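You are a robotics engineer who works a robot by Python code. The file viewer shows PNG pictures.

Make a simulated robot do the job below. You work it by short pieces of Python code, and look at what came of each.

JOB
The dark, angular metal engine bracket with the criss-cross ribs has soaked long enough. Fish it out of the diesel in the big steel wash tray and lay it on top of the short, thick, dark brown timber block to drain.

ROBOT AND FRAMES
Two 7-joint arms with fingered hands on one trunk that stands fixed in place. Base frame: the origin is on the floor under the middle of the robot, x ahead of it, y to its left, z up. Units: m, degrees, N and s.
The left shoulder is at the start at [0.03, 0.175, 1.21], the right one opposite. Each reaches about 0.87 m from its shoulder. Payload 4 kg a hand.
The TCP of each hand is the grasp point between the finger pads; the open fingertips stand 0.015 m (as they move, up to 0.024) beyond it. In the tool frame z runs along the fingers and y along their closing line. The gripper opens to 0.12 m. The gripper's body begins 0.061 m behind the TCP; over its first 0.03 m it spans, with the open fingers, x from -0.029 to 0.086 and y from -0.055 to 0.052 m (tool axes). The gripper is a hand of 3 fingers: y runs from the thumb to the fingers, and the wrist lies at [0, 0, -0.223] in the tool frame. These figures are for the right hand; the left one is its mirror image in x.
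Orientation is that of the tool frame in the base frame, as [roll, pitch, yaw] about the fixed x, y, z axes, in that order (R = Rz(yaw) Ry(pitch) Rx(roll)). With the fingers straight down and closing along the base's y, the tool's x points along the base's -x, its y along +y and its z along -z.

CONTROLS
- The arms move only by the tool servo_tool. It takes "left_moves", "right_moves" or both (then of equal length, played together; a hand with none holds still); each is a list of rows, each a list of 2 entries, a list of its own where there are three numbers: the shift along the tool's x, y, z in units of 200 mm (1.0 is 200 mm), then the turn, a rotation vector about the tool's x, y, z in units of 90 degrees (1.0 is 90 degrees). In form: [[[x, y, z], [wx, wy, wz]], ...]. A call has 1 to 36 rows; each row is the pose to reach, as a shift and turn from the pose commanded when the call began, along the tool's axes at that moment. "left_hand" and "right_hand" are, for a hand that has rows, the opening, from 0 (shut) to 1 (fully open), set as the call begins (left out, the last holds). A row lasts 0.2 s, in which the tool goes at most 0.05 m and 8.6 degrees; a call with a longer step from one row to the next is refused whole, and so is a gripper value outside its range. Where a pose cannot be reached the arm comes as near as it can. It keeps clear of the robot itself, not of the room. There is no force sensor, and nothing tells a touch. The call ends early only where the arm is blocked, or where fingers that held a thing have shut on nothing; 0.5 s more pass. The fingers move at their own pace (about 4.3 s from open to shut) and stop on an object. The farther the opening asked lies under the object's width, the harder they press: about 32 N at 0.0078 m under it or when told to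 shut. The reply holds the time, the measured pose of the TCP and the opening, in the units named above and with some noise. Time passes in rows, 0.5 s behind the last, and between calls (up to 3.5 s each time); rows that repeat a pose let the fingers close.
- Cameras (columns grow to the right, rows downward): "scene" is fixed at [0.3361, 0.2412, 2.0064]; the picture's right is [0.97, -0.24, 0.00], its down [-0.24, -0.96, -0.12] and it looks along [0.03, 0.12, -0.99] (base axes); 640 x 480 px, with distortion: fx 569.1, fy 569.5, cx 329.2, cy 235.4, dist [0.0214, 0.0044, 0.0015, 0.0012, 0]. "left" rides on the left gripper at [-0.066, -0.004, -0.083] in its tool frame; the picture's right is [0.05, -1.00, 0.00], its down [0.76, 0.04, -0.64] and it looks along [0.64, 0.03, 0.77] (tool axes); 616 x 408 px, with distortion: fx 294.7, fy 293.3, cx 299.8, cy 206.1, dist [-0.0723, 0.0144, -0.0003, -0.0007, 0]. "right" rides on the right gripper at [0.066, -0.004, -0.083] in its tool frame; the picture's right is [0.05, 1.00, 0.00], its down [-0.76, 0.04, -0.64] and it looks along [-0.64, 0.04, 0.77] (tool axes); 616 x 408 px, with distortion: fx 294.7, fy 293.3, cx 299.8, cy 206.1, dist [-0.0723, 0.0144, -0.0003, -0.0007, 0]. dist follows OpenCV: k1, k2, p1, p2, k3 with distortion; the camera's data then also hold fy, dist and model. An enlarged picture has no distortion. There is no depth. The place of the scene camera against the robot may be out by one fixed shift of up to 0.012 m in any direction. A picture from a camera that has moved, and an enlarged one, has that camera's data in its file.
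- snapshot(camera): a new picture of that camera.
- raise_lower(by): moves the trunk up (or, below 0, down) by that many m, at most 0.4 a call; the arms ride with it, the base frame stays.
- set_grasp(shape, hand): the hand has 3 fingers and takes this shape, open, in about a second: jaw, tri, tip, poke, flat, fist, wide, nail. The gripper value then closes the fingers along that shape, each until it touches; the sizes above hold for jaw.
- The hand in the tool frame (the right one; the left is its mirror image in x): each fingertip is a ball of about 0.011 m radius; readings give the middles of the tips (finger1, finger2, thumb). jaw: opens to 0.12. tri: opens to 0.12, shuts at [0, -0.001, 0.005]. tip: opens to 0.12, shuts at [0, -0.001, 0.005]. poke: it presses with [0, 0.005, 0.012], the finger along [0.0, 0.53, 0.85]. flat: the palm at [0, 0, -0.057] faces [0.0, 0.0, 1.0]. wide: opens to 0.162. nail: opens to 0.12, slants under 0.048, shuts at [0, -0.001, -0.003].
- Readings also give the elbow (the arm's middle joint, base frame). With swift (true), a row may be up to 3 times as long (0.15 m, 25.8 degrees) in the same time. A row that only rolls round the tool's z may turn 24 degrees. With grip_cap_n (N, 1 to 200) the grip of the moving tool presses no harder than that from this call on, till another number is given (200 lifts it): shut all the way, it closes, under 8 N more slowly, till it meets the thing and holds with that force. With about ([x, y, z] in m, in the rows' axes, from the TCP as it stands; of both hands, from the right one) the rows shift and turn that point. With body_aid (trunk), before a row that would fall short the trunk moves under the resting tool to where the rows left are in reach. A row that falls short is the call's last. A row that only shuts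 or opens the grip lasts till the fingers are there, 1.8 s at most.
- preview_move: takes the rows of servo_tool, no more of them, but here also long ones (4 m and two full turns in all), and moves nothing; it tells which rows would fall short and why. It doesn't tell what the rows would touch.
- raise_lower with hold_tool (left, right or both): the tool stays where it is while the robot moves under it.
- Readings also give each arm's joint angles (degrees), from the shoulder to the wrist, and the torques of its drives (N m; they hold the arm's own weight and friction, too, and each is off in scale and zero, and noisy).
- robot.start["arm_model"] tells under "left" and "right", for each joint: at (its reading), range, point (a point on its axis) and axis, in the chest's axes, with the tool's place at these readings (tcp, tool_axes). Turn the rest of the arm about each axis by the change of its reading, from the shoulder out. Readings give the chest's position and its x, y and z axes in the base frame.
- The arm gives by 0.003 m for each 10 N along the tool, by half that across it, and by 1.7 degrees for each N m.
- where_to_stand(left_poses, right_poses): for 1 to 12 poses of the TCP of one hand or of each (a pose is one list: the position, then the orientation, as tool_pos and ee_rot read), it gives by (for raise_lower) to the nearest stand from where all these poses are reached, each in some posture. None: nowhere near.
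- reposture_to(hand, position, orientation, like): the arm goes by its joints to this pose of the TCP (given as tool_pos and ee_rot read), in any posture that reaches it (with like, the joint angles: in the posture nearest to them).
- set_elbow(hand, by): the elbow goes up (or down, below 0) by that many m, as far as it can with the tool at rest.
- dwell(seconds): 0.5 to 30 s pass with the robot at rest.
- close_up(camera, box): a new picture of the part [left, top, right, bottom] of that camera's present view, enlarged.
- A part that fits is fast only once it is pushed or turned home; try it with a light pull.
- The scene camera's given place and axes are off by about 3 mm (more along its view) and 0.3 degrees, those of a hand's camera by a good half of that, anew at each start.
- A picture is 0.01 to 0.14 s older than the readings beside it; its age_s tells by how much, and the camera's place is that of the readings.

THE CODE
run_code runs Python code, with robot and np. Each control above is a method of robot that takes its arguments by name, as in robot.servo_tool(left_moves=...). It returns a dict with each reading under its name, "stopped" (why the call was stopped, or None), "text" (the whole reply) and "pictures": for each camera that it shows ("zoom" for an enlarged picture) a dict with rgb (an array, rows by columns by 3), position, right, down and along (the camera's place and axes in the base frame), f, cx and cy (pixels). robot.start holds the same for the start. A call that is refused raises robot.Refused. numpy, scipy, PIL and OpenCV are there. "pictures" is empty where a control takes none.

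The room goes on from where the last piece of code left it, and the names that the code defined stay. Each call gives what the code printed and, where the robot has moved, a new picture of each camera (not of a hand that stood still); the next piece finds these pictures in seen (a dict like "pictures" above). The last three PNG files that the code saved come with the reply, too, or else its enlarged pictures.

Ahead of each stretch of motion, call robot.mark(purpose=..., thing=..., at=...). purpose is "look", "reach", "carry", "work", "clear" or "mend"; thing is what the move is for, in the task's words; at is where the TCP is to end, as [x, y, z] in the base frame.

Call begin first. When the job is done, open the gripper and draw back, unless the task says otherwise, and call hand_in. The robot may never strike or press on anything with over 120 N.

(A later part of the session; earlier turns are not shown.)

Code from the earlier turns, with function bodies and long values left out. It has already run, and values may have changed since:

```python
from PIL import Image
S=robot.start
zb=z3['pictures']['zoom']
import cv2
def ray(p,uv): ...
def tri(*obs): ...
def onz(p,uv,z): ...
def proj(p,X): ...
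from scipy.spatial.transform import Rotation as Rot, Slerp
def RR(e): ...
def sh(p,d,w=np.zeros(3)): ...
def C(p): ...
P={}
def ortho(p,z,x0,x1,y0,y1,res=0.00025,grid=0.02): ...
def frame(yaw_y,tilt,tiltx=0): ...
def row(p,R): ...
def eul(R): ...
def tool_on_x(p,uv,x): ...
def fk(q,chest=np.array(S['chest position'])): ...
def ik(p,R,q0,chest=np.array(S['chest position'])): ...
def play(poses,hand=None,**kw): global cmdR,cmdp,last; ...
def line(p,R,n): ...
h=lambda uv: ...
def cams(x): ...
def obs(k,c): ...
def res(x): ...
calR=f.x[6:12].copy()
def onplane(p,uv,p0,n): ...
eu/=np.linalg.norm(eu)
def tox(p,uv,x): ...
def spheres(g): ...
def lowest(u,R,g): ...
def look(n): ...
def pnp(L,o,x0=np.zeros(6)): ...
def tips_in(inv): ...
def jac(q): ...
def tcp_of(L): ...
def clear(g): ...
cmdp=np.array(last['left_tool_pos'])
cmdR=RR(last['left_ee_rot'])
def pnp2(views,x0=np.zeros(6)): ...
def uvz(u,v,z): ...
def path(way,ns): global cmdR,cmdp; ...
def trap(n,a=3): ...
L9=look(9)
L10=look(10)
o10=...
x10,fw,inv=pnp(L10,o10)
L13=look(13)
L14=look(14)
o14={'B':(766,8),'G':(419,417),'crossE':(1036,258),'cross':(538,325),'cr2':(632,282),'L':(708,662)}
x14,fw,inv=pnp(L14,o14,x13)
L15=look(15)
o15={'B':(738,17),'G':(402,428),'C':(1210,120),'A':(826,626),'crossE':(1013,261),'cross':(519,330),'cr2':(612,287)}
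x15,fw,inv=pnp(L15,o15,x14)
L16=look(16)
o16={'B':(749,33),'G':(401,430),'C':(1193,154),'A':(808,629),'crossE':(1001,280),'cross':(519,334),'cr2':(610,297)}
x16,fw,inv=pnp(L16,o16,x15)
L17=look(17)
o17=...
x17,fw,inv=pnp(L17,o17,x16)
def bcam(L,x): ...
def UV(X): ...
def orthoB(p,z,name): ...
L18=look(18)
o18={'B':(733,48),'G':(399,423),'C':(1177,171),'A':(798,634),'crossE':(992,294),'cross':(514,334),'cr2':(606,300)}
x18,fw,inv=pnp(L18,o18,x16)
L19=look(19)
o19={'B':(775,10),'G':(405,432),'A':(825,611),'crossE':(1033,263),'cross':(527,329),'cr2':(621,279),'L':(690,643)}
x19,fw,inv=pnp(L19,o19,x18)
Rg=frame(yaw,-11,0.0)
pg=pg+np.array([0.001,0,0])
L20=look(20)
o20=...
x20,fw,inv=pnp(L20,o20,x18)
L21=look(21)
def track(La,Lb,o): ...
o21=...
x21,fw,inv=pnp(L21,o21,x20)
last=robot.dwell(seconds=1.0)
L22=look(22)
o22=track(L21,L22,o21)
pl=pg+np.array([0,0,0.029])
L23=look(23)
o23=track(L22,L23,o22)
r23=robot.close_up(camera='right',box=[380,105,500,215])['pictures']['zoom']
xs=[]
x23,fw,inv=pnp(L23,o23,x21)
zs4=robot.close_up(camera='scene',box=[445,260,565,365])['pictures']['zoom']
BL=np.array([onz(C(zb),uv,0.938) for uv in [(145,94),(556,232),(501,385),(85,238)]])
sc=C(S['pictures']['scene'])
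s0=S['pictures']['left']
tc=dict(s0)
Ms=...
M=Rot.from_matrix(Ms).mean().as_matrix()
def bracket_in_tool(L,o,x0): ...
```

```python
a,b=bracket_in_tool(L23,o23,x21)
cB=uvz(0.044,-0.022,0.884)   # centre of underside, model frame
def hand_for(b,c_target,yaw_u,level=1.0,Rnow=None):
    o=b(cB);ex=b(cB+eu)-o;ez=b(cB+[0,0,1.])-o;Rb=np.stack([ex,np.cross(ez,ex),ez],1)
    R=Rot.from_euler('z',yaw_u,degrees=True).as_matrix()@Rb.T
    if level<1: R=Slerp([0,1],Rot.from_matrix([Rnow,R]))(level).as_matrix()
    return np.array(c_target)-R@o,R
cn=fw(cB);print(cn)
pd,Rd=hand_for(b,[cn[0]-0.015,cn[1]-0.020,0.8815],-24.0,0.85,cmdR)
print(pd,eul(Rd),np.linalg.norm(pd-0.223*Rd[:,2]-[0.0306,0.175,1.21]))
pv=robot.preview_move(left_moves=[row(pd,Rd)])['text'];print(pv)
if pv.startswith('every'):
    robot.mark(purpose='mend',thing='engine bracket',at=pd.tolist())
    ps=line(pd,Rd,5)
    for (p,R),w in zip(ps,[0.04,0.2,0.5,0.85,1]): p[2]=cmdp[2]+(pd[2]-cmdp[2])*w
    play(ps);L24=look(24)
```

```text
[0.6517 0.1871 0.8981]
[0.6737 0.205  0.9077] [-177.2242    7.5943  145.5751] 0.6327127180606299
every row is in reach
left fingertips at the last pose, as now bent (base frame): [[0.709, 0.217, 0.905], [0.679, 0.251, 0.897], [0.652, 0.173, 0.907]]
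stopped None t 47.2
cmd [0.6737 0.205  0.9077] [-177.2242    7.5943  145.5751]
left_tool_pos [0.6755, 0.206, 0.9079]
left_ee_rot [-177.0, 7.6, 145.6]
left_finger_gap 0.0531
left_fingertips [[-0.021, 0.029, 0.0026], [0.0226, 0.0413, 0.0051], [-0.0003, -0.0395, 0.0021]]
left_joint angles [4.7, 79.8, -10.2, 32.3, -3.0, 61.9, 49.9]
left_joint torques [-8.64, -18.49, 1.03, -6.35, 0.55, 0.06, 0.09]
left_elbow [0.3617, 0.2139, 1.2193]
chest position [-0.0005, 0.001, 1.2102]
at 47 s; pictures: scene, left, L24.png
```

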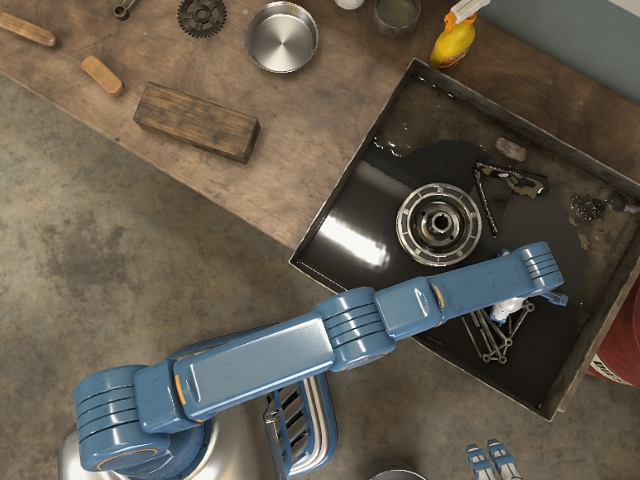

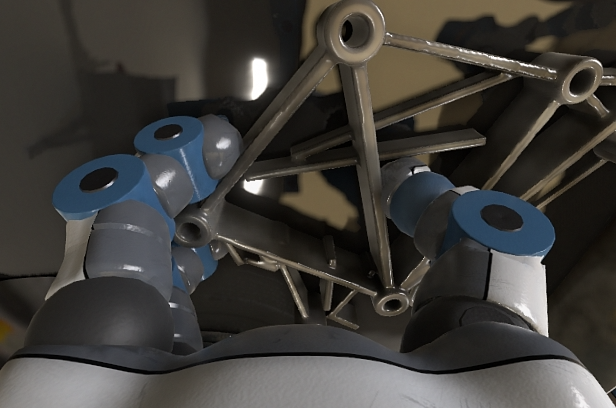

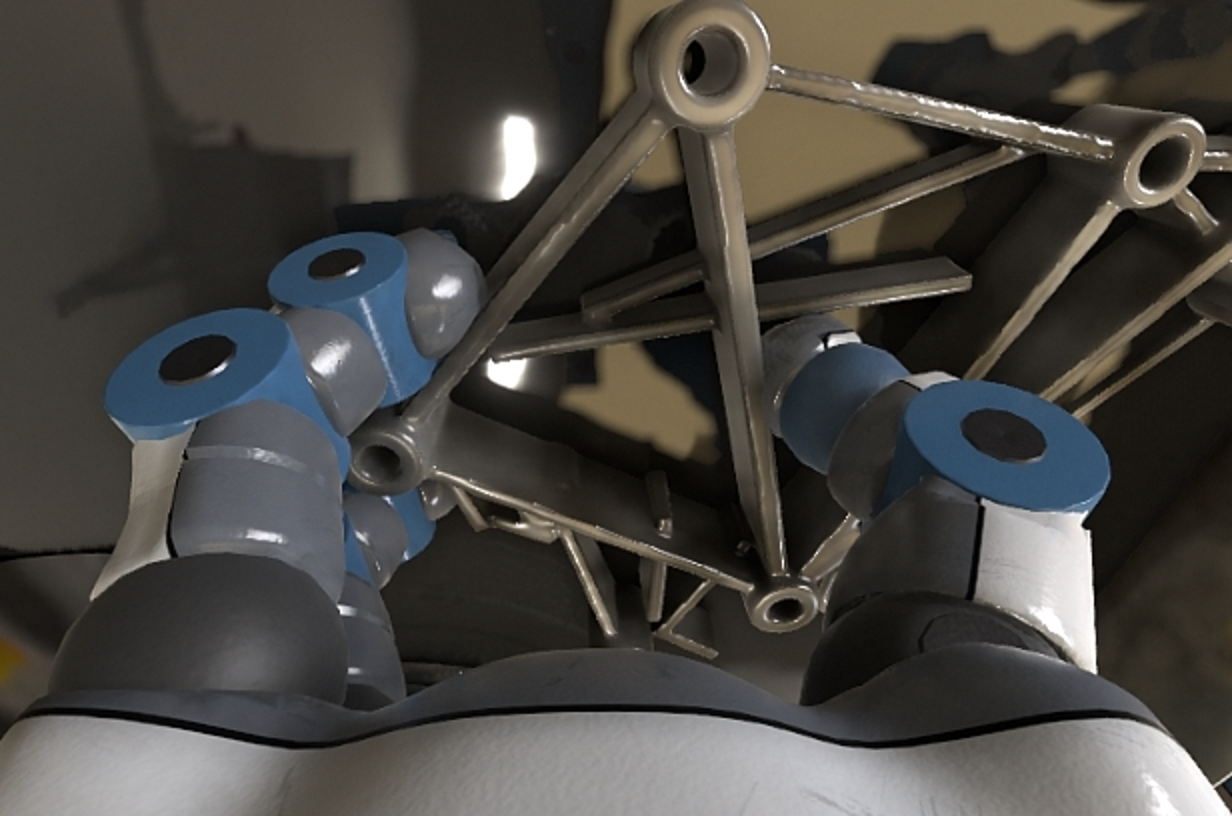

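```python
o24=track(L23,L24,o23);o24={'B':(715,60),'G':(385,464),'C':(1165,160),'A':(783,606),'crossE':(972,283),'cross':(492,356),'cr2':(587,311),'L':(657,632)}
x24,fw,inv=pnp(L24,o24,x23)
def uyaw(): d=fw(P['A']+eu)-fw(P['A']);return np.degrees(np.arctan2(d[1],d[0]))
print(uyaw(),'pulley',onz(sc,(439,224),0.93),onz(sc,(439,266),0.93))
th=fw(uvz(0.041,-0.0155,0.903));fm=fw(uvz(0.0265,0.0835,0.903));d=fm-th;yaw=np.degrees(np.arctan2(d[1],d[0]))
Rg=frame(yaw,-3,0.5);pre=th-Rg@np.array([0,-0.051,0.003]);pre[2]=0.936
print(yaw,pre,pre+Rg@[0.015,0.049,0.005],pre+Rg@[-0.015,0.049,0.005],np.linalg.norm(pre-[0,0,0.035]-0.223*Rg[:,2]-[0.0306,0.175,1.21]))
sl=Slerp([0,1],Rot.from_matrix([cmdR,Rg]));ps=[(cmdp.copy(),cmdR.copy())]*3
for u,w in zip([0,0,0.05,0.25,0.55,0.85,1],[0.1,0.4,0.8,1.05,1.08,1.03,1]):
    p=cmdp+(pre-cmdp)*u;p[2]=cmdp[2]+(pre[2]-cmdp[2])*w;ps.append((p,sl(u).as_matrix()))
robot.mark(purpose='mend',thing='engine bracket',at=pre.tolist())
play(ps,hand=0.64);L25=look(25)
```

```text
{'B': [-146.2, 70.1], 'G': [-1.2, -0.3], 'C': [-1.1, 1.2], 'A': [0.0, 1.9], 'crossE': [0.3, 0.8], 'cross': [-17.9, 20.4], 'cr2': [-2.0, -1.8], 'L': [-0.6, 1.8]}
pose [-0.0427 -0.0304 -0.0035] [ -0.2758  -0.7669 -18.3035] rms 1.1027855893409215
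-23.855657868367807 pulley [0.5794 0.3539 0.93  ] [0.5584 0.2763 0.93  ]
74.47509901458746 [0.652  0.2239 0.936 ] [0.6509 0.275  0.9298] [0.6798 0.267  0.9314] 0.6190742344172191
stopped None t 50.3
cmd [0.652  0.2239 0.936 ] [-179.4993    2.9999  164.5013]
left_tool_pos [0.6528, 0.2235, 0.9338]
left_ee_rot [-179.3, 3.0, 164.6]
left_finger_gap 0.0779
left_fingertips [[-0.0148, 0.0493, 0.0053], [0.0163, 0.0491, 0.0055], [0.0005, -0.0503, 0.0046]]
left_joint angles [0.1, 71.5, -17.1, 46.2, -2.5, 58.6, 70.3]
left_joint torques [-7.08, -17.92, -0.01, -5.65, 0.1, -0.14, 0.0]
left_elbow [0.3554, 0.2094, 1.2744]
chest position [0.002, -0.0, 1.2093]
at 50 s; pictures: scene, left, L25.png
```

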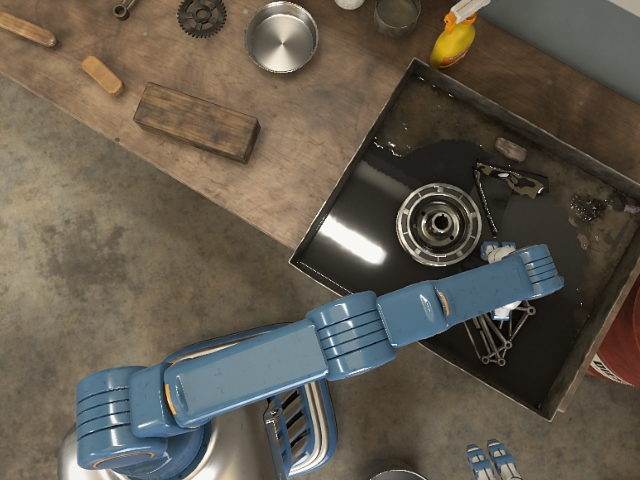

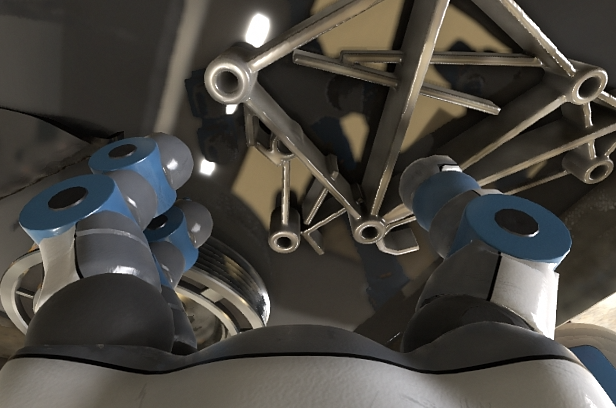

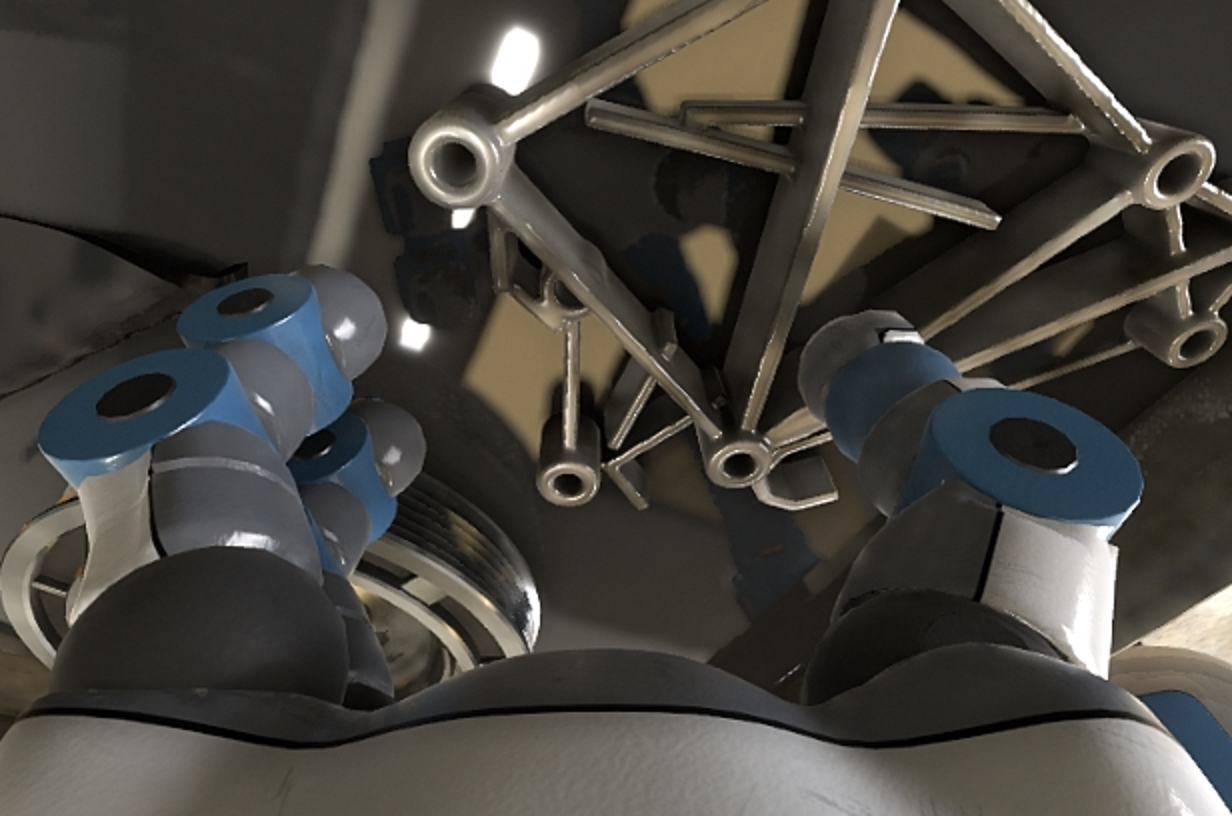

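```python
o25={'A':(739,464),'G':(453,160),'C':(1178,173),'E':(1197,342),'F':(568,485),'crossE':(1000,224),'cross':(585,115),'L':(606,466),'hook2':(838,498)}
x25,fw,inv=pnp(L25,o25,x24);print(uyaw(),tcp_of(L25))
def tipsT(L,o,x0,T=None):
    a,b=bracket_in_tool(L,o,x0)
    for t in (T or last['left_fingertips']):
        w=UV(a(t));print((np.array([w[0],w[1],0.912-w[2]])*1000).round(1))
tipsT(L25,o25,x25,[[-0.015,0.0493,0.005],[0.015,0.0493,0.005],[0,-0.051,0.003]])
```

```text
pose [-0.0421 -0.0333 -0.0025] [  0.1241   0.1118 -20.5715] rms 0.8322427083189542
-26.123804046744752 [0.6538 0.2251 0.9338]
[ 36.5  90.1 -19.4]
[  7.1  84.5 -17.7]
[ 40.3 -11.2 -21.9]
at 50 s; pictures: none, as the robot has not moved
```

```python
tl=np.array([0,-0.051,0.003]);th=cmdp+cmdR@tl+np.array([-0.0016,-0.0042,0])
Rg=frame(72.3,-2.5,0.3);pg=th-Rg@tl;pg[2]=0.9005
robot.mark(purpose='reach',thing='engine bracket',at=pg.tolist())
ps=line(pg,Rg,6)
for (p,R),w in zip(ps,[0.25,0.65,0.95,1,1,1]): p[:2]=cmdp[:2]+(pg[:2]-cmdp[:2])*w
play(ps);L26=look(26)
```

```text
stopped None t 51.7
cmd [0.6523 0.2191 0.9005] [-179.6997    2.5     162.3131]
left_tool_pos [0.6533, 0.2187, 0.9047]
left_ee_rot [-179.5, 2.4, 162.4]
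left_finger_gap 0.0776
left_fingertips [[-0.0148, 0.0493, 0.0053], [0.0163, 0.0491, 0.0055], [0.0006, -0.0503, 0.003]]
left_joint angles [1.2, 76.2, -16.6, 42.2, -2.8, 58.4, 68.7]
left_joint torques [-5.48, -11.77, -0.09, -2.56, -0.02, -0.13, -0.01]
left_elbow [0.3628, 0.2068, 1.2464]
chest position [0.0007, 0.0003, 1.2104]
at 52 s; pictures: scene, left, L26.png
```

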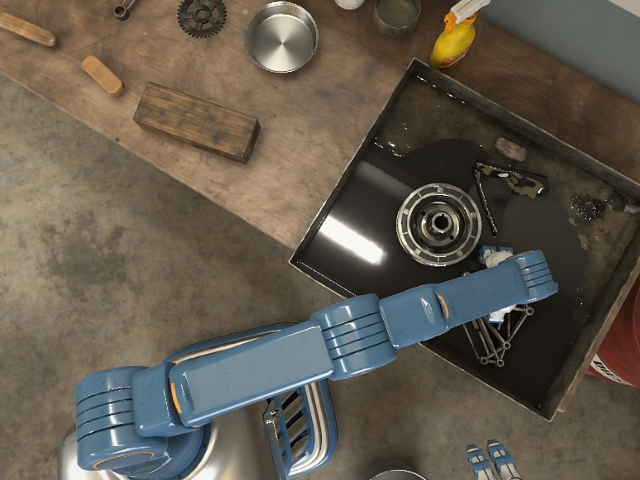

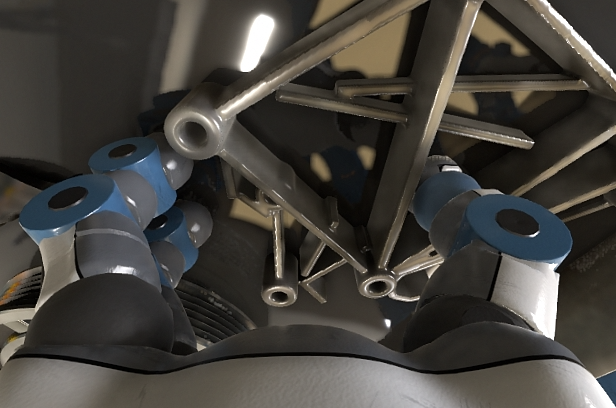

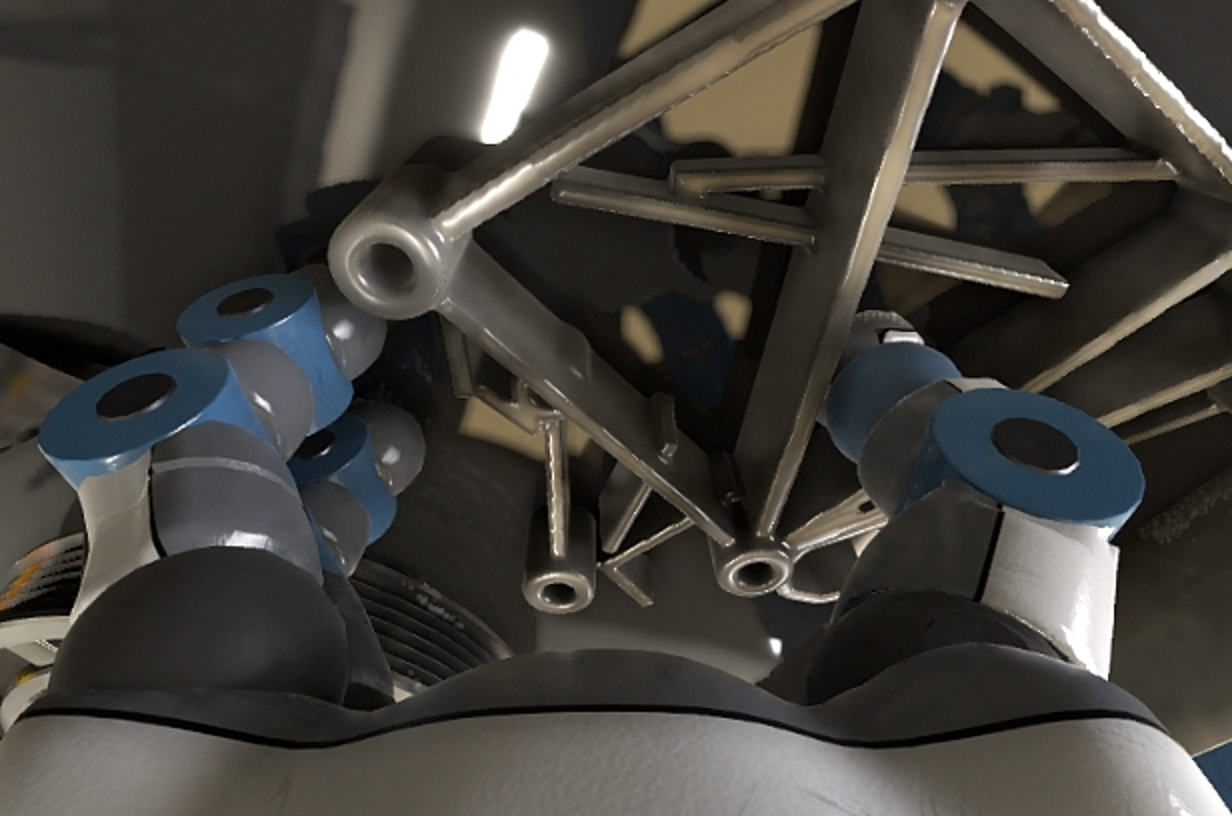

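```python
o26={'A':(755,574),'G':(384,267),'F':(558,594),'crossE':(1067,292),'cross':(550,194),'L':(600,567),'cr2':(674,184)}
x26,fw,inv=pnp(L26,o26,x25)
tipsT(L26,o26,x26,[[-0.015,0.0493,0.005],[0.015,0.0493,0.005],[0,-0.051,0.003]])
pg=pg+np.array([0,0,0.001])
robot.mark(purpose='reach',thing='engine bracket',at=pg.tolist())
play([(pg,Rg)]*8,hand=0.0);L27=look(27)
```

```text
pose [-0.0444 -0.0335 -0.001 ] [ -1.6995   1.2603 -19.4862] rms 1.08768770435269
[46.4 86.5  7.6]
[16.7 82.7  9.4]
[ 44.4 -14.9   8.6]
stopped None t 53.8
cmd [0.6523 0.2191 0.9015] [-179.6997    2.5     162.3131]
left_tool_pos [0.6533, 0.219, 0.9045]
left_ee_rot [-179.4, 2.4, 162.4]
left_finger_gap 0.0579
left_fingertips [[-0.015, 0.0367, 0.005], [0.0161, 0.0262, 0.0049], [-0.0003, -0.0512, 0.0025]]
left_joint angles [1.3, 76.2, -16.5, 42.1, -2.7, 58.5, 68.6]
left_joint torques [-6.51, -13.25, 0.15, -2.96, 0.11, 0.11, -0.03]
left_elbow [0.3611, 0.2071, 1.2464]
chest position [0.001, 0.0004, 1.2103]
at 54 s; pictures: scene, left, L27.png
```

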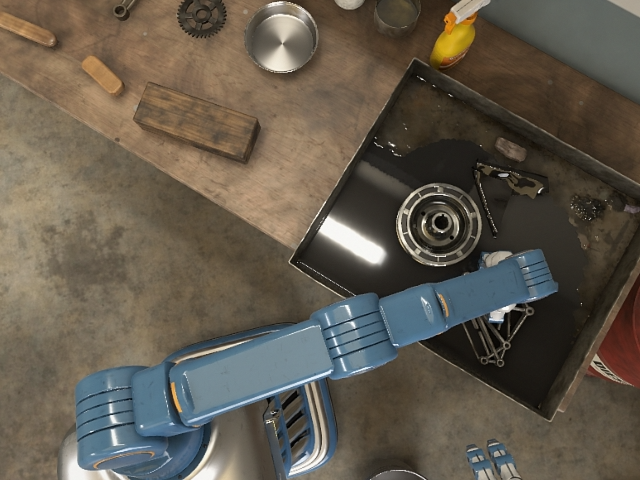

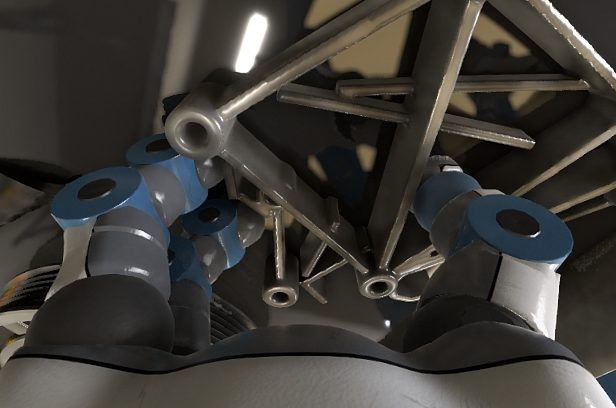

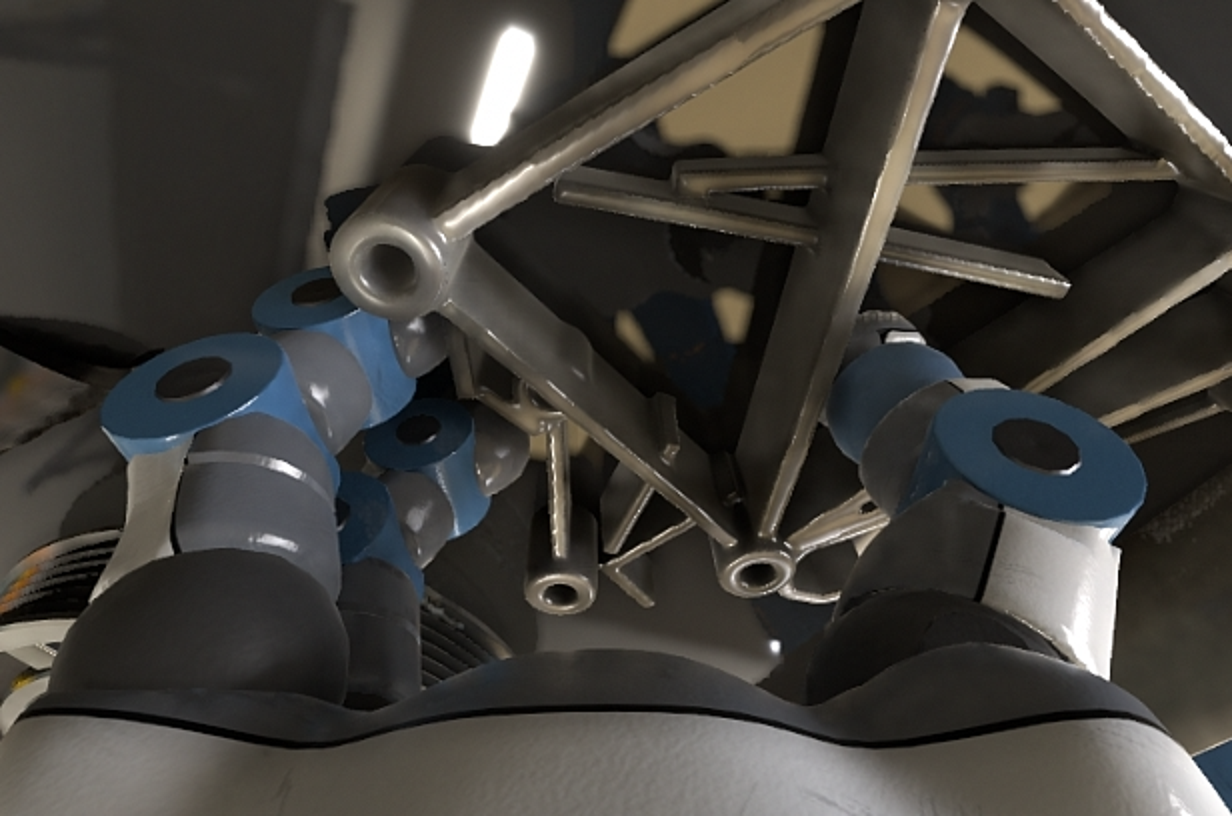

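```python
last=robot.dwell(seconds=1.0)
for k in('time_s','left_tool_pos','left_ee_rot','left_finger_gap','left_fingertips','left_joint torques'):print(k,last[k])
L28=look(28)
o28=track(L26,L28,o26)
```

```text
time_s 54.8
left_tool_pos [0.6536, 0.218, 0.9034]
left_ee_rot [-179.1, 2.5, 162.4]
left_finger_gap 0.0513
left_fingertips [[-0.0154, 0.0335, 0.0048], [0.0141, 0.0192, 0.0048], [0.0006, -0.048, 0.0032]]
left_joint torques [-6.1, -14.15, 0.04, -3.15, 0.12, 0.06, -0.04]
{'A': [3.0, 1.1], 'G': [-0.7, 1.2], 'F': [1.8, 2.3], 'crossE': [3.5, -2.0], 'cross': [0.6, -0.4], 'L': [1.8, 1.6], 'cr2': [1.5, -1.0]}
at 55 s; pictures: scene, left, L28.png
```

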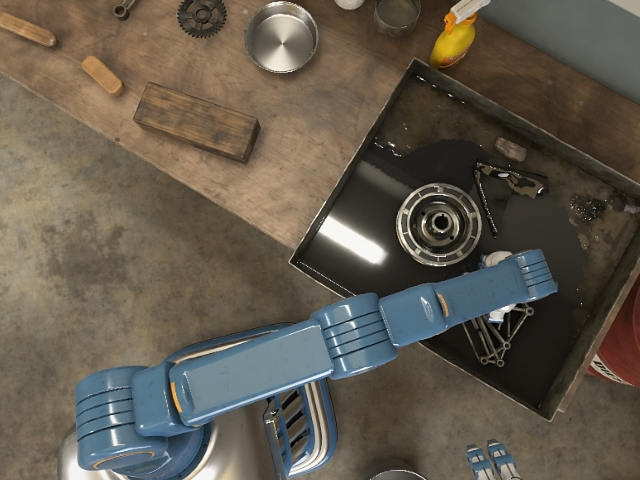

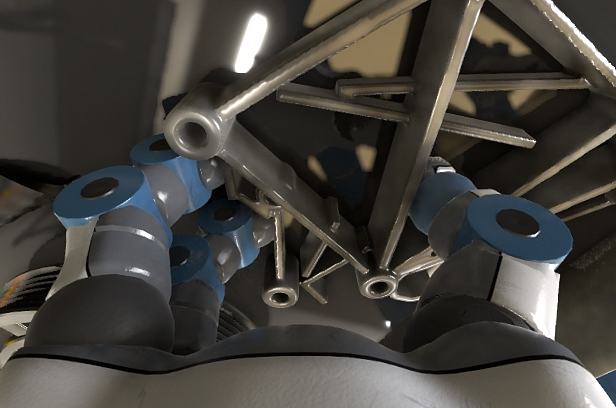

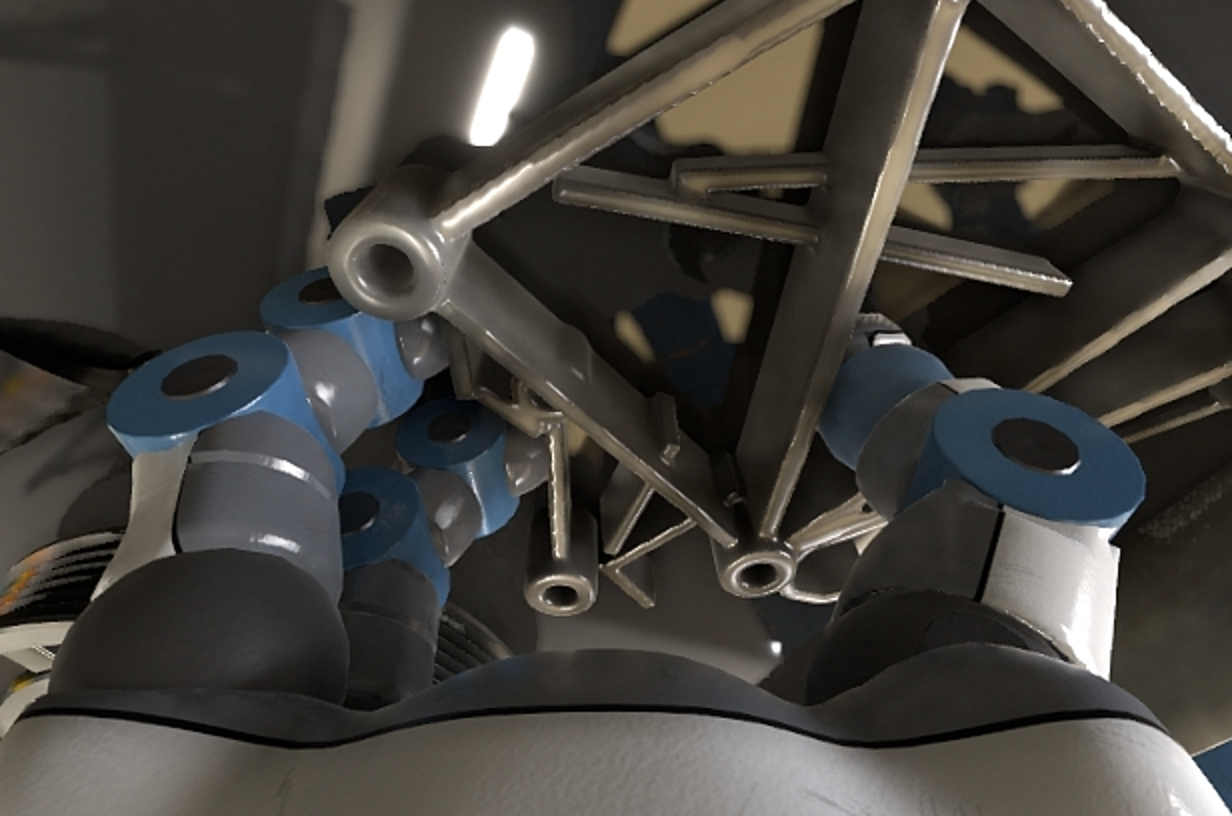

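```python
tipsT(L28,o28,x26)
pl=pg+np.array([0,0,0.024])
robot.mark(purpose='carry',thing='engine bracket',at=pl.tolist())
play([(pg,Rg)]*2+line(pl,Rg,7));L29=look(29)
o29=track(L28,L29,o28)
```

```text
[48.5 71.1  8.7]
[21.1 53.2 10.7]
[ 42.9 -11.8   9.3]
stopped None t 56.9
cmd [0.6523 0.2191 0.9255] [-179.6997    2.5     162.3131]
left_tool_pos [0.6537, 0.2208, 0.9241]
left_ee_rot [-179.7, 2.2, 162.3]
left_finger_gap 0.0497
left_fingertips [[-0.0152, 0.0331, 0.005], [0.0141, 0.0192, 0.0048], [0.0006, -0.048, 0.0032]]
left_joint angles [0.1, 73.5, -17.0, 44.3, -3.0, 59.2, 68.9]
left_joint torques [-8.41, -20.35, 0.43, -6.84, 0.46, 0.04, 0.05]
left_elbow [0.3588, 0.2065, 1.2659]
chest position [0.0016, 0.0004, 1.2101]
{'A': [4.3, -6.5], 'G': [1.0, -1.9], 'F': [4.9, -1.8], 'crossE': [-4.5, -12.3], 'cross': [-1.8, -3.5], 'L': [4.2, -2.8], 'cr2': [-2.4, -4.7]}
at 57 s; pictures: scene, left, L29.png
```

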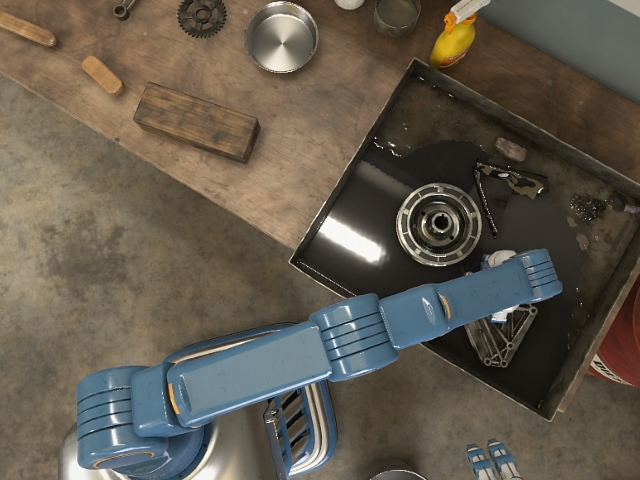

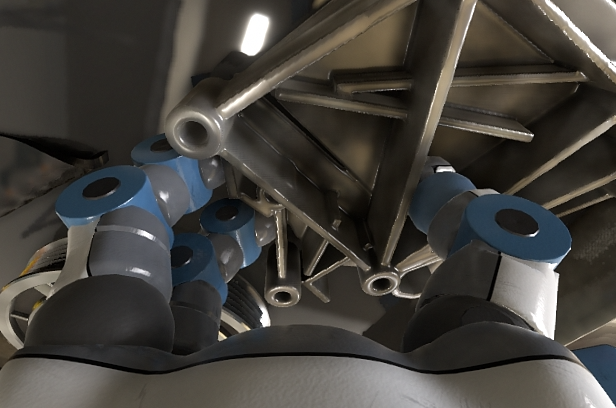

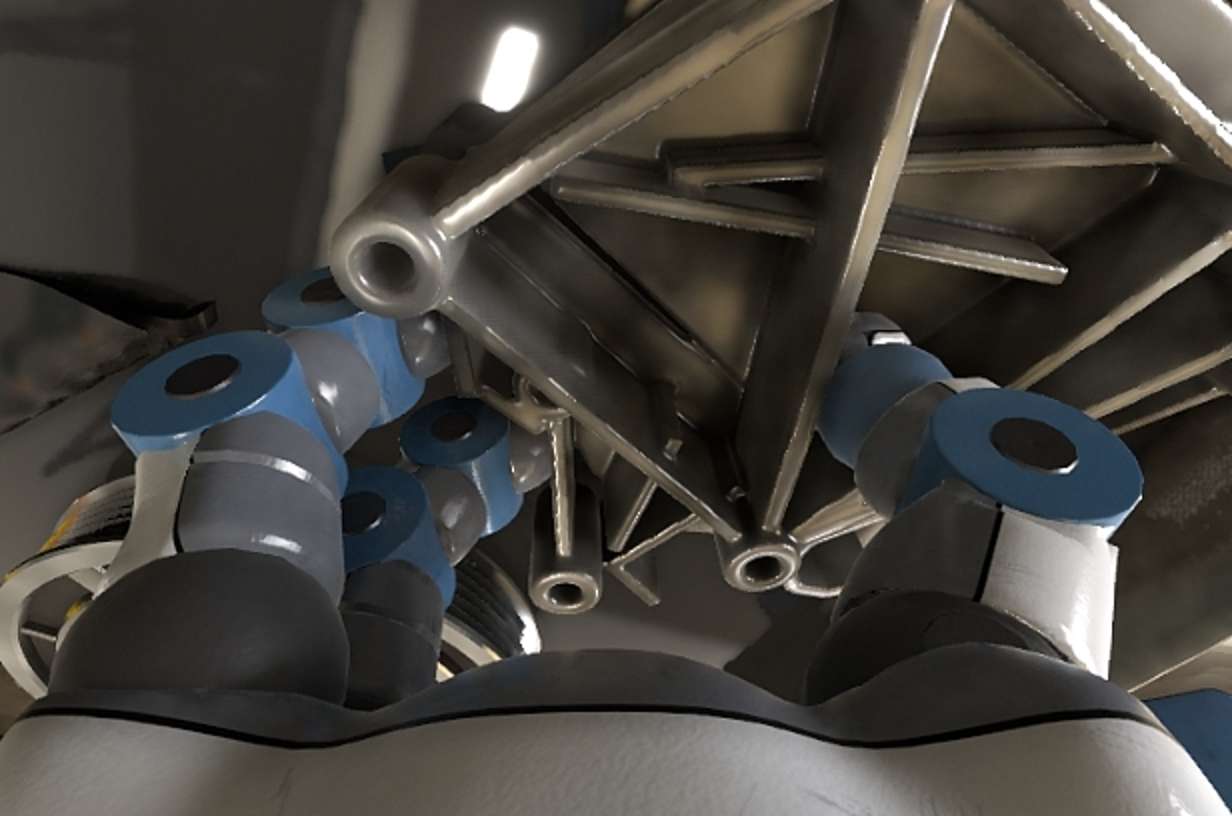

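```python
T3=[[-0.0152,0.033,0.005],[0.0141,0.019,0.0048],[0.0,-0.048,0.003]]
tipsT(L28,o28,x26,T3);tipsT(L29,o29,x26,T3)
pl=np.array([0.648,0.220,1.005])
robot.mark(purpose='carry',thing='engine bracket',at=pl.tolist())
play(line(pl,Rg,7));L30=look(30)
o30=track(L29,L30,o29);tipsT(L30,o30,x26+[0,0,0.1,0,0,0],T3)
r30=robot.close_up(camera='right',box=[380,120,560,290])['pictures']['zoom'];Image.fromarray(r30['rgb']).save('R30.png')
```

```text
[48.4 70.6  8.9]
[21.2 53.  10.7]
[ 43.5 -11.7   9. ]
[48.5 70.6  8.5]
[21.1 53.4 10.2]
[ 42.5 -11.6   7.6]
stopped None t 58.6
cmd [0.648 0.22  1.005] [-179.6997    2.5     162.3131]
left_tool_pos [0.6502, 0.2201, 1.0052]
left_ee_rot [-179.7, 2.2, 162.3]
left_finger_gap 0.0497
left_fingertips [[-0.0152, 0.0331, 0.005], [0.0141, 0.0192, 0.0048], [0.0006, -0.048, 0.0032]]
left_joint angles [-3.1, 64.5, -17.6, 48.5, -3.4, 64.5, 69.2]
left_joint torques [-8.07, -19.3, 0.66, -7.39, 0.45, 0.04, 0.02]
left_elbow [0.3446, 0.2078, 1.3199]
chest position [0.0015, 0.0002, 1.2101]
{'A': [0.2, -0.4], 'G': [-1.1, -1.0], 'F': [0.1, 0.0], 'crossE': [-0.8, -1.0], 'cross': [-14.5, 9.7], 'L': [0.2, -0.0], 'cr2': [0.4, 0.1]}
[49.7 69.9  7. ]
[22.  53.1  9.2]
[ 42.5 -12.2   7.7]
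at 59 s; pictures: scene, left, L30.png, R30.png
```

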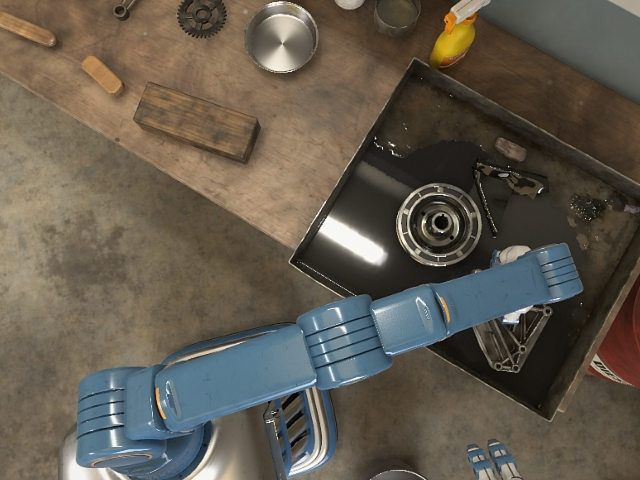

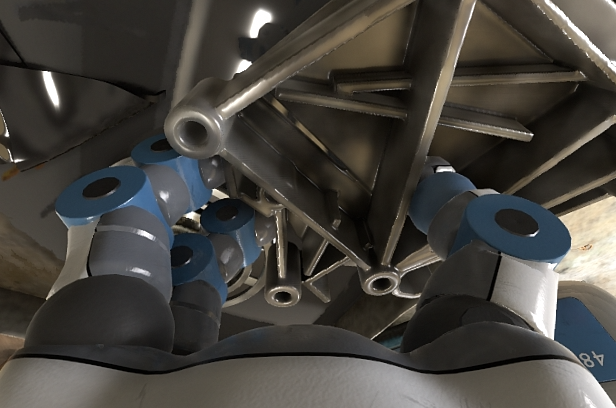

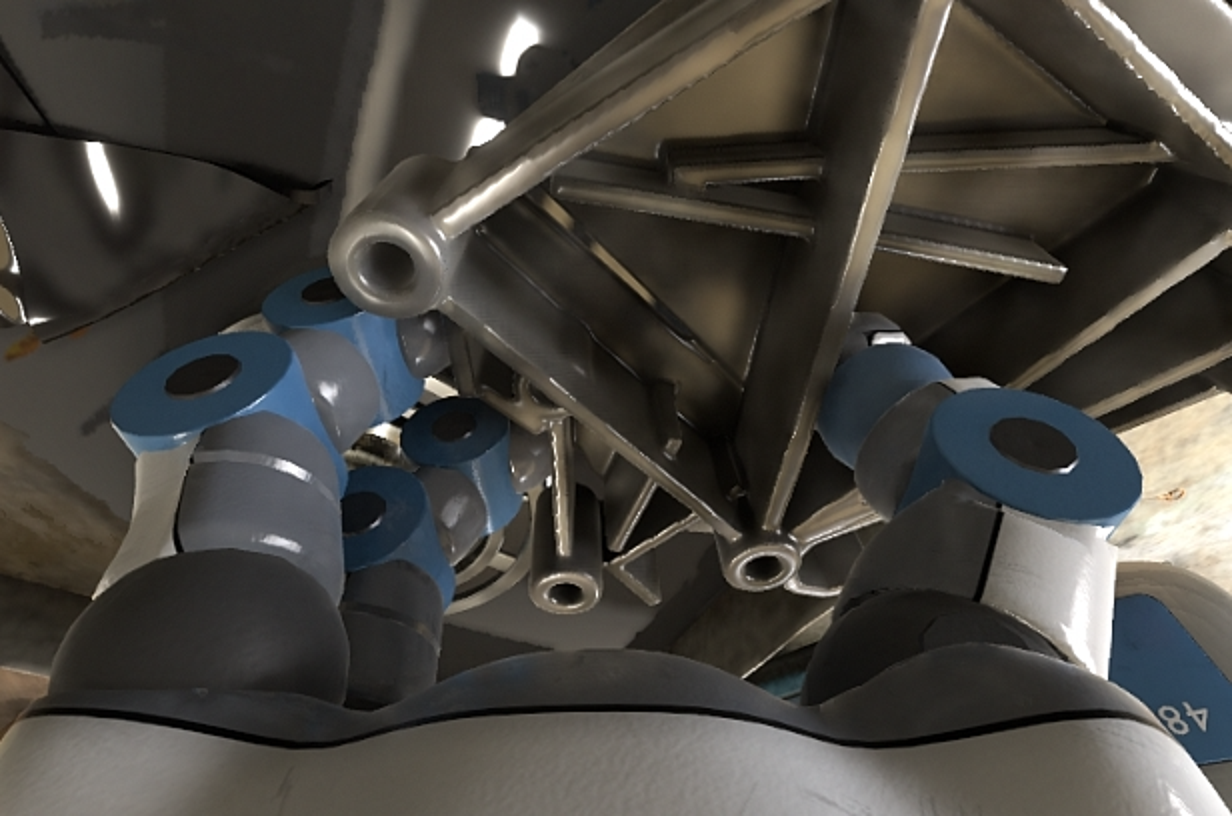

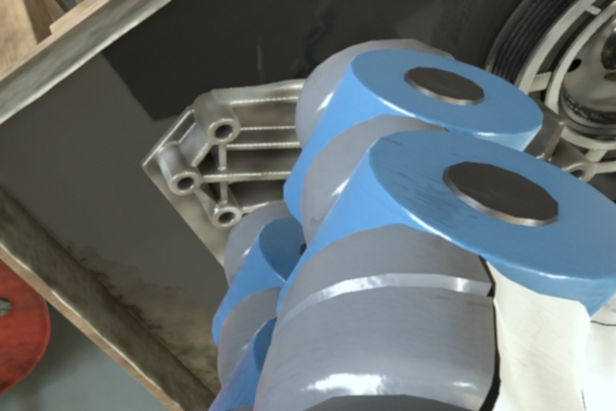

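```python
o30c=dict(o30);o30c['cross']=o29['cross']
a,b=bracket_in_tool(L30,o30c,x26+[0,0,0.1,0,0,0])
cT=b(cB);print('underside centre in tool',cT)
Rp=frame(142.5,-2.3,1.5)
blk=np.array([0.1712,0.6641,0.9375])
ph=blk+[0,0,0.028]-Rp@cT;print(ph)
n=24;sl=Slerp([0,1],Rot.from_matrix([cmdR,Rp]));ps=[]
for i in range(1,n+1):
    t=i/n;u=min(1,t*t*(3-2*t));p=cmdp+(ph-cmdp)*u
    w=np.clip((t-0.7)/0.3,0,1);w=w*w*(3-2*w)
    p[2]=cmdp[2]+0.008*np.sin(np.pi*min(1,t/0.8))+(ph[2]-cmdp[2])*w
    p[:2]+=np.array([0.67,0.74])*0.03*np.sin(np.pi*u)
    ps.append((p,sl(u).as_matrix()))
pv=robot.preview_move(left_moves=[row(*q_) for q_ in ps]+[row(ph-[0,0,0.03],Rp)])['text'];print(pv)
if pv.startswith('every'):
    robot.mark(purpose='carry',thing='engine bracket',at=ph.tolist())
    play(ps);L31=look(31);o31=track(L30,L31,o30c)
    zb2=robot.close_up(camera='scene',box=[100,45,290,195])['pictures']['zoom'];Image.fromarray(zb2['rgb']).save('S31.png')
```

```text
underside centre in tool [ 0.001  -0.0585  0.0235]
[0.1243 0.7001 0.9875]
every row is in reach
left fingertips at the last pose, as now bent (base frame): [[0.109, 0.733, 0.952], [0.101, 0.7, 0.951], [0.164, 0.671, 0.956]]
stopped None t 64.2
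cmd [0.1243 0.7001 0.9875] [-178.4988    2.2992 -127.4398]
left_tool_pos [0.1247, 0.7017, 0.9859]
left_ee_rot [-178.4, 2.0, -127.6]
left_finger_gap 0.0498
left_fingertips [[-0.0152, 0.0331, 0.005], [0.0141, 0.0192, 0.0048], [0.0006, -0.048, 0.0032]]
left_joint angles [60.8, 33.6, -29.5, 82.3, 21.4, 47.9, 47.3]
left_joint torques [-1.96, -17.77, -1.9, -5.65, 0.42, 0.04, 0.03]
left_elbow [0.1159, 0.4456, 1.3864]
chest position [0.0009, 0.0019, 1.2098]
{'A': [-3.1, 43.3], 'G': [-5.9, 1.4], 'F': [-0.2, 0.5], 'crossE': [-1.5, -0.4], 'cross': [-19.9, 11.8], 'L': [-9.2, 5.7], 'cr2': [-7.5, -1.7]}
at 64 s; pictures: scene, left, L31.png, S31.png
```

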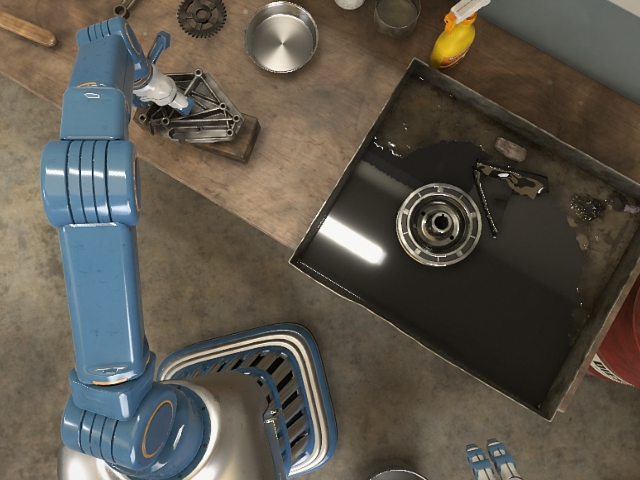

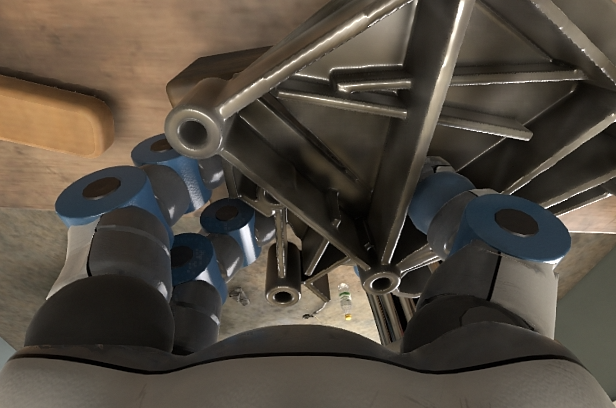

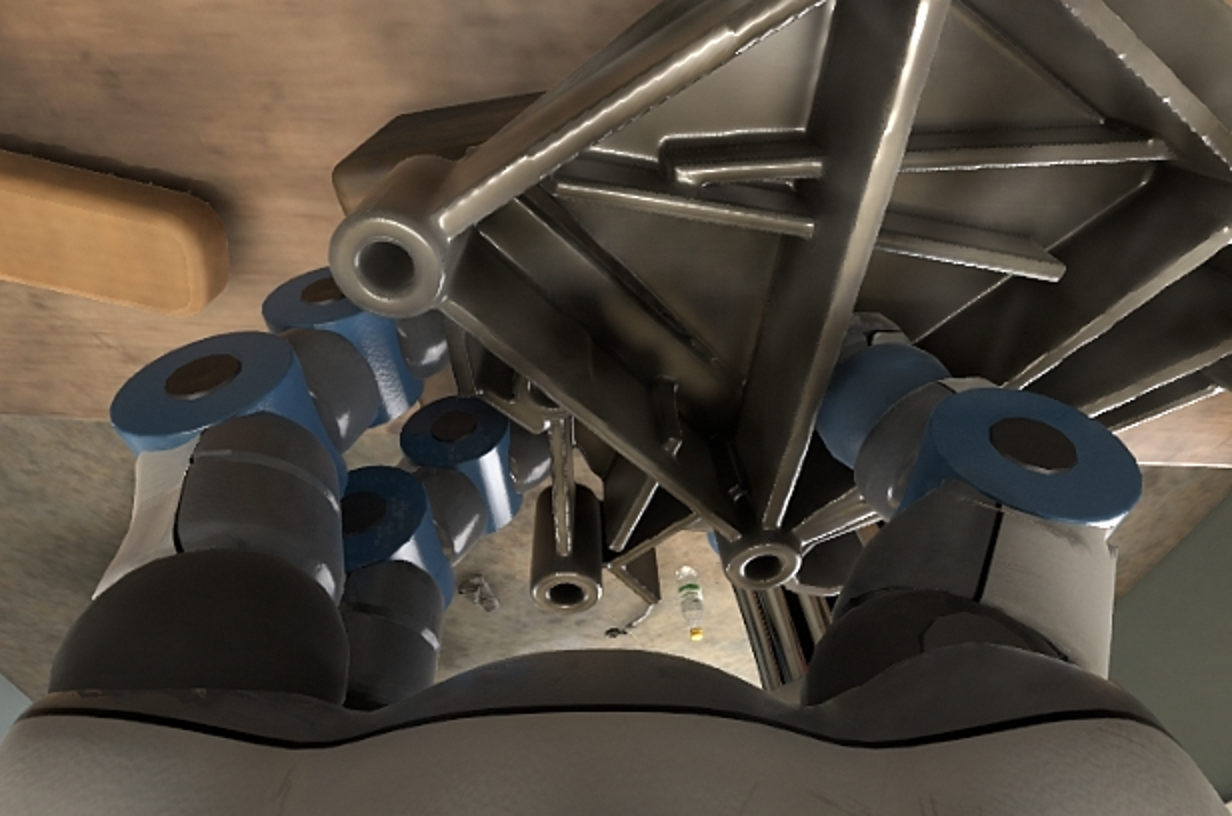

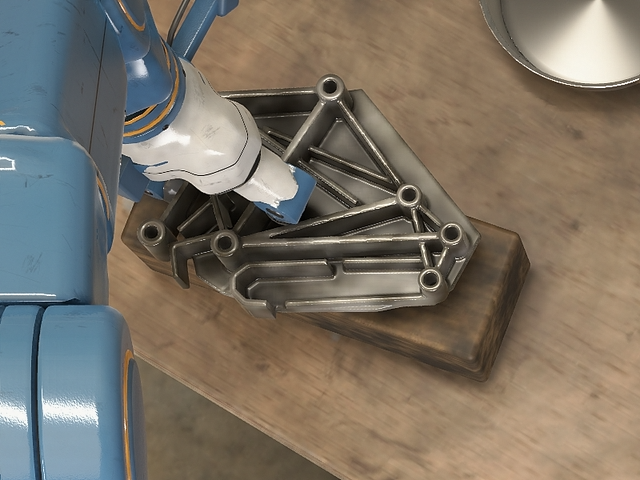

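```python
o31={'A':(762,568),'G':(384,264),'F':(565,594),'crossE':(1064,276),'cross':(548,190),'L':(606,566),'cr2':(673,178)}
x31,fw,inv=pnp(L31,o31,np.array([-0.51,0.46,0.08,0,0,0.88]))
sb={'A':(226,243),'B':(331,87),'C':(408,195),'D':(451,234),'E':(430,280),'F':(151,233)}
for k,uv in sb.items(): X=fw(P[k]);print(k,X,onz(C(zb2),uv,X[2])-X)
print('corner top',tri((C(zb),(145,94)),(L31,h((335,167)))),'bottom on bench',onz(L31,h((398,115)),0.881),onz(L31,h((335,167)),0.9375))
print('centre',fw(cB),'normal',fw(cB+[0,0,1.])-fw(cB))
im=zb2['rgb'].copy()
for X in(fw(cB)*[1,1,0]+[0,0,0.9375],blk,*BL): cv2.drawMarker(im,tuple(int(v) for v in proj(C(zb2),X)[0]),(255,0,0),0,12,1)
cv2.drawMarker(im,tuple(int(v) for v in proj(C(zb2),fw(cB))[0]),(0,255,0),0,12,1)
Image.fromarray(im).save('S31.png')
orthoB(bcam(C(zb2),x31),0.886,'b3.png');
```

```text
pose [-0.5108  0.4663  0.0798] [-2.3393  1.3149 51.5375] rms 1.0932275188374587
A [0.1251 0.6505 0.9957] [ 0.0016  0.0007 -0.    ]
B [0.2023 0.7303 0.9891] [0.0017 0.0013 0.    ]
C [0.233  0.6576 0.987 ] [0.0005 0.0002 0.    ]
D [0.2524 0.6286 0.9899] [ 0.0005 -0.0006  0.    ]
E [0.2343 0.6056 0.9873] [ 0.0006 -0.0006  0.    ]
F [0.0846 0.6677 0.9912] [0.0004 0.0014 0.    ]
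corner top (array([0.099 , 0.7606, 0.9372]), [0.001, 0.001]) bottom on bench [0.0996 0.7604 0.881 ] [0.1001 0.7601 0.9375]
centre [0.1714 0.6655 0.9638] normal [0.0028 0.0452 0.999 ]
at 64 s; pictures: S31.png, b3.png
```

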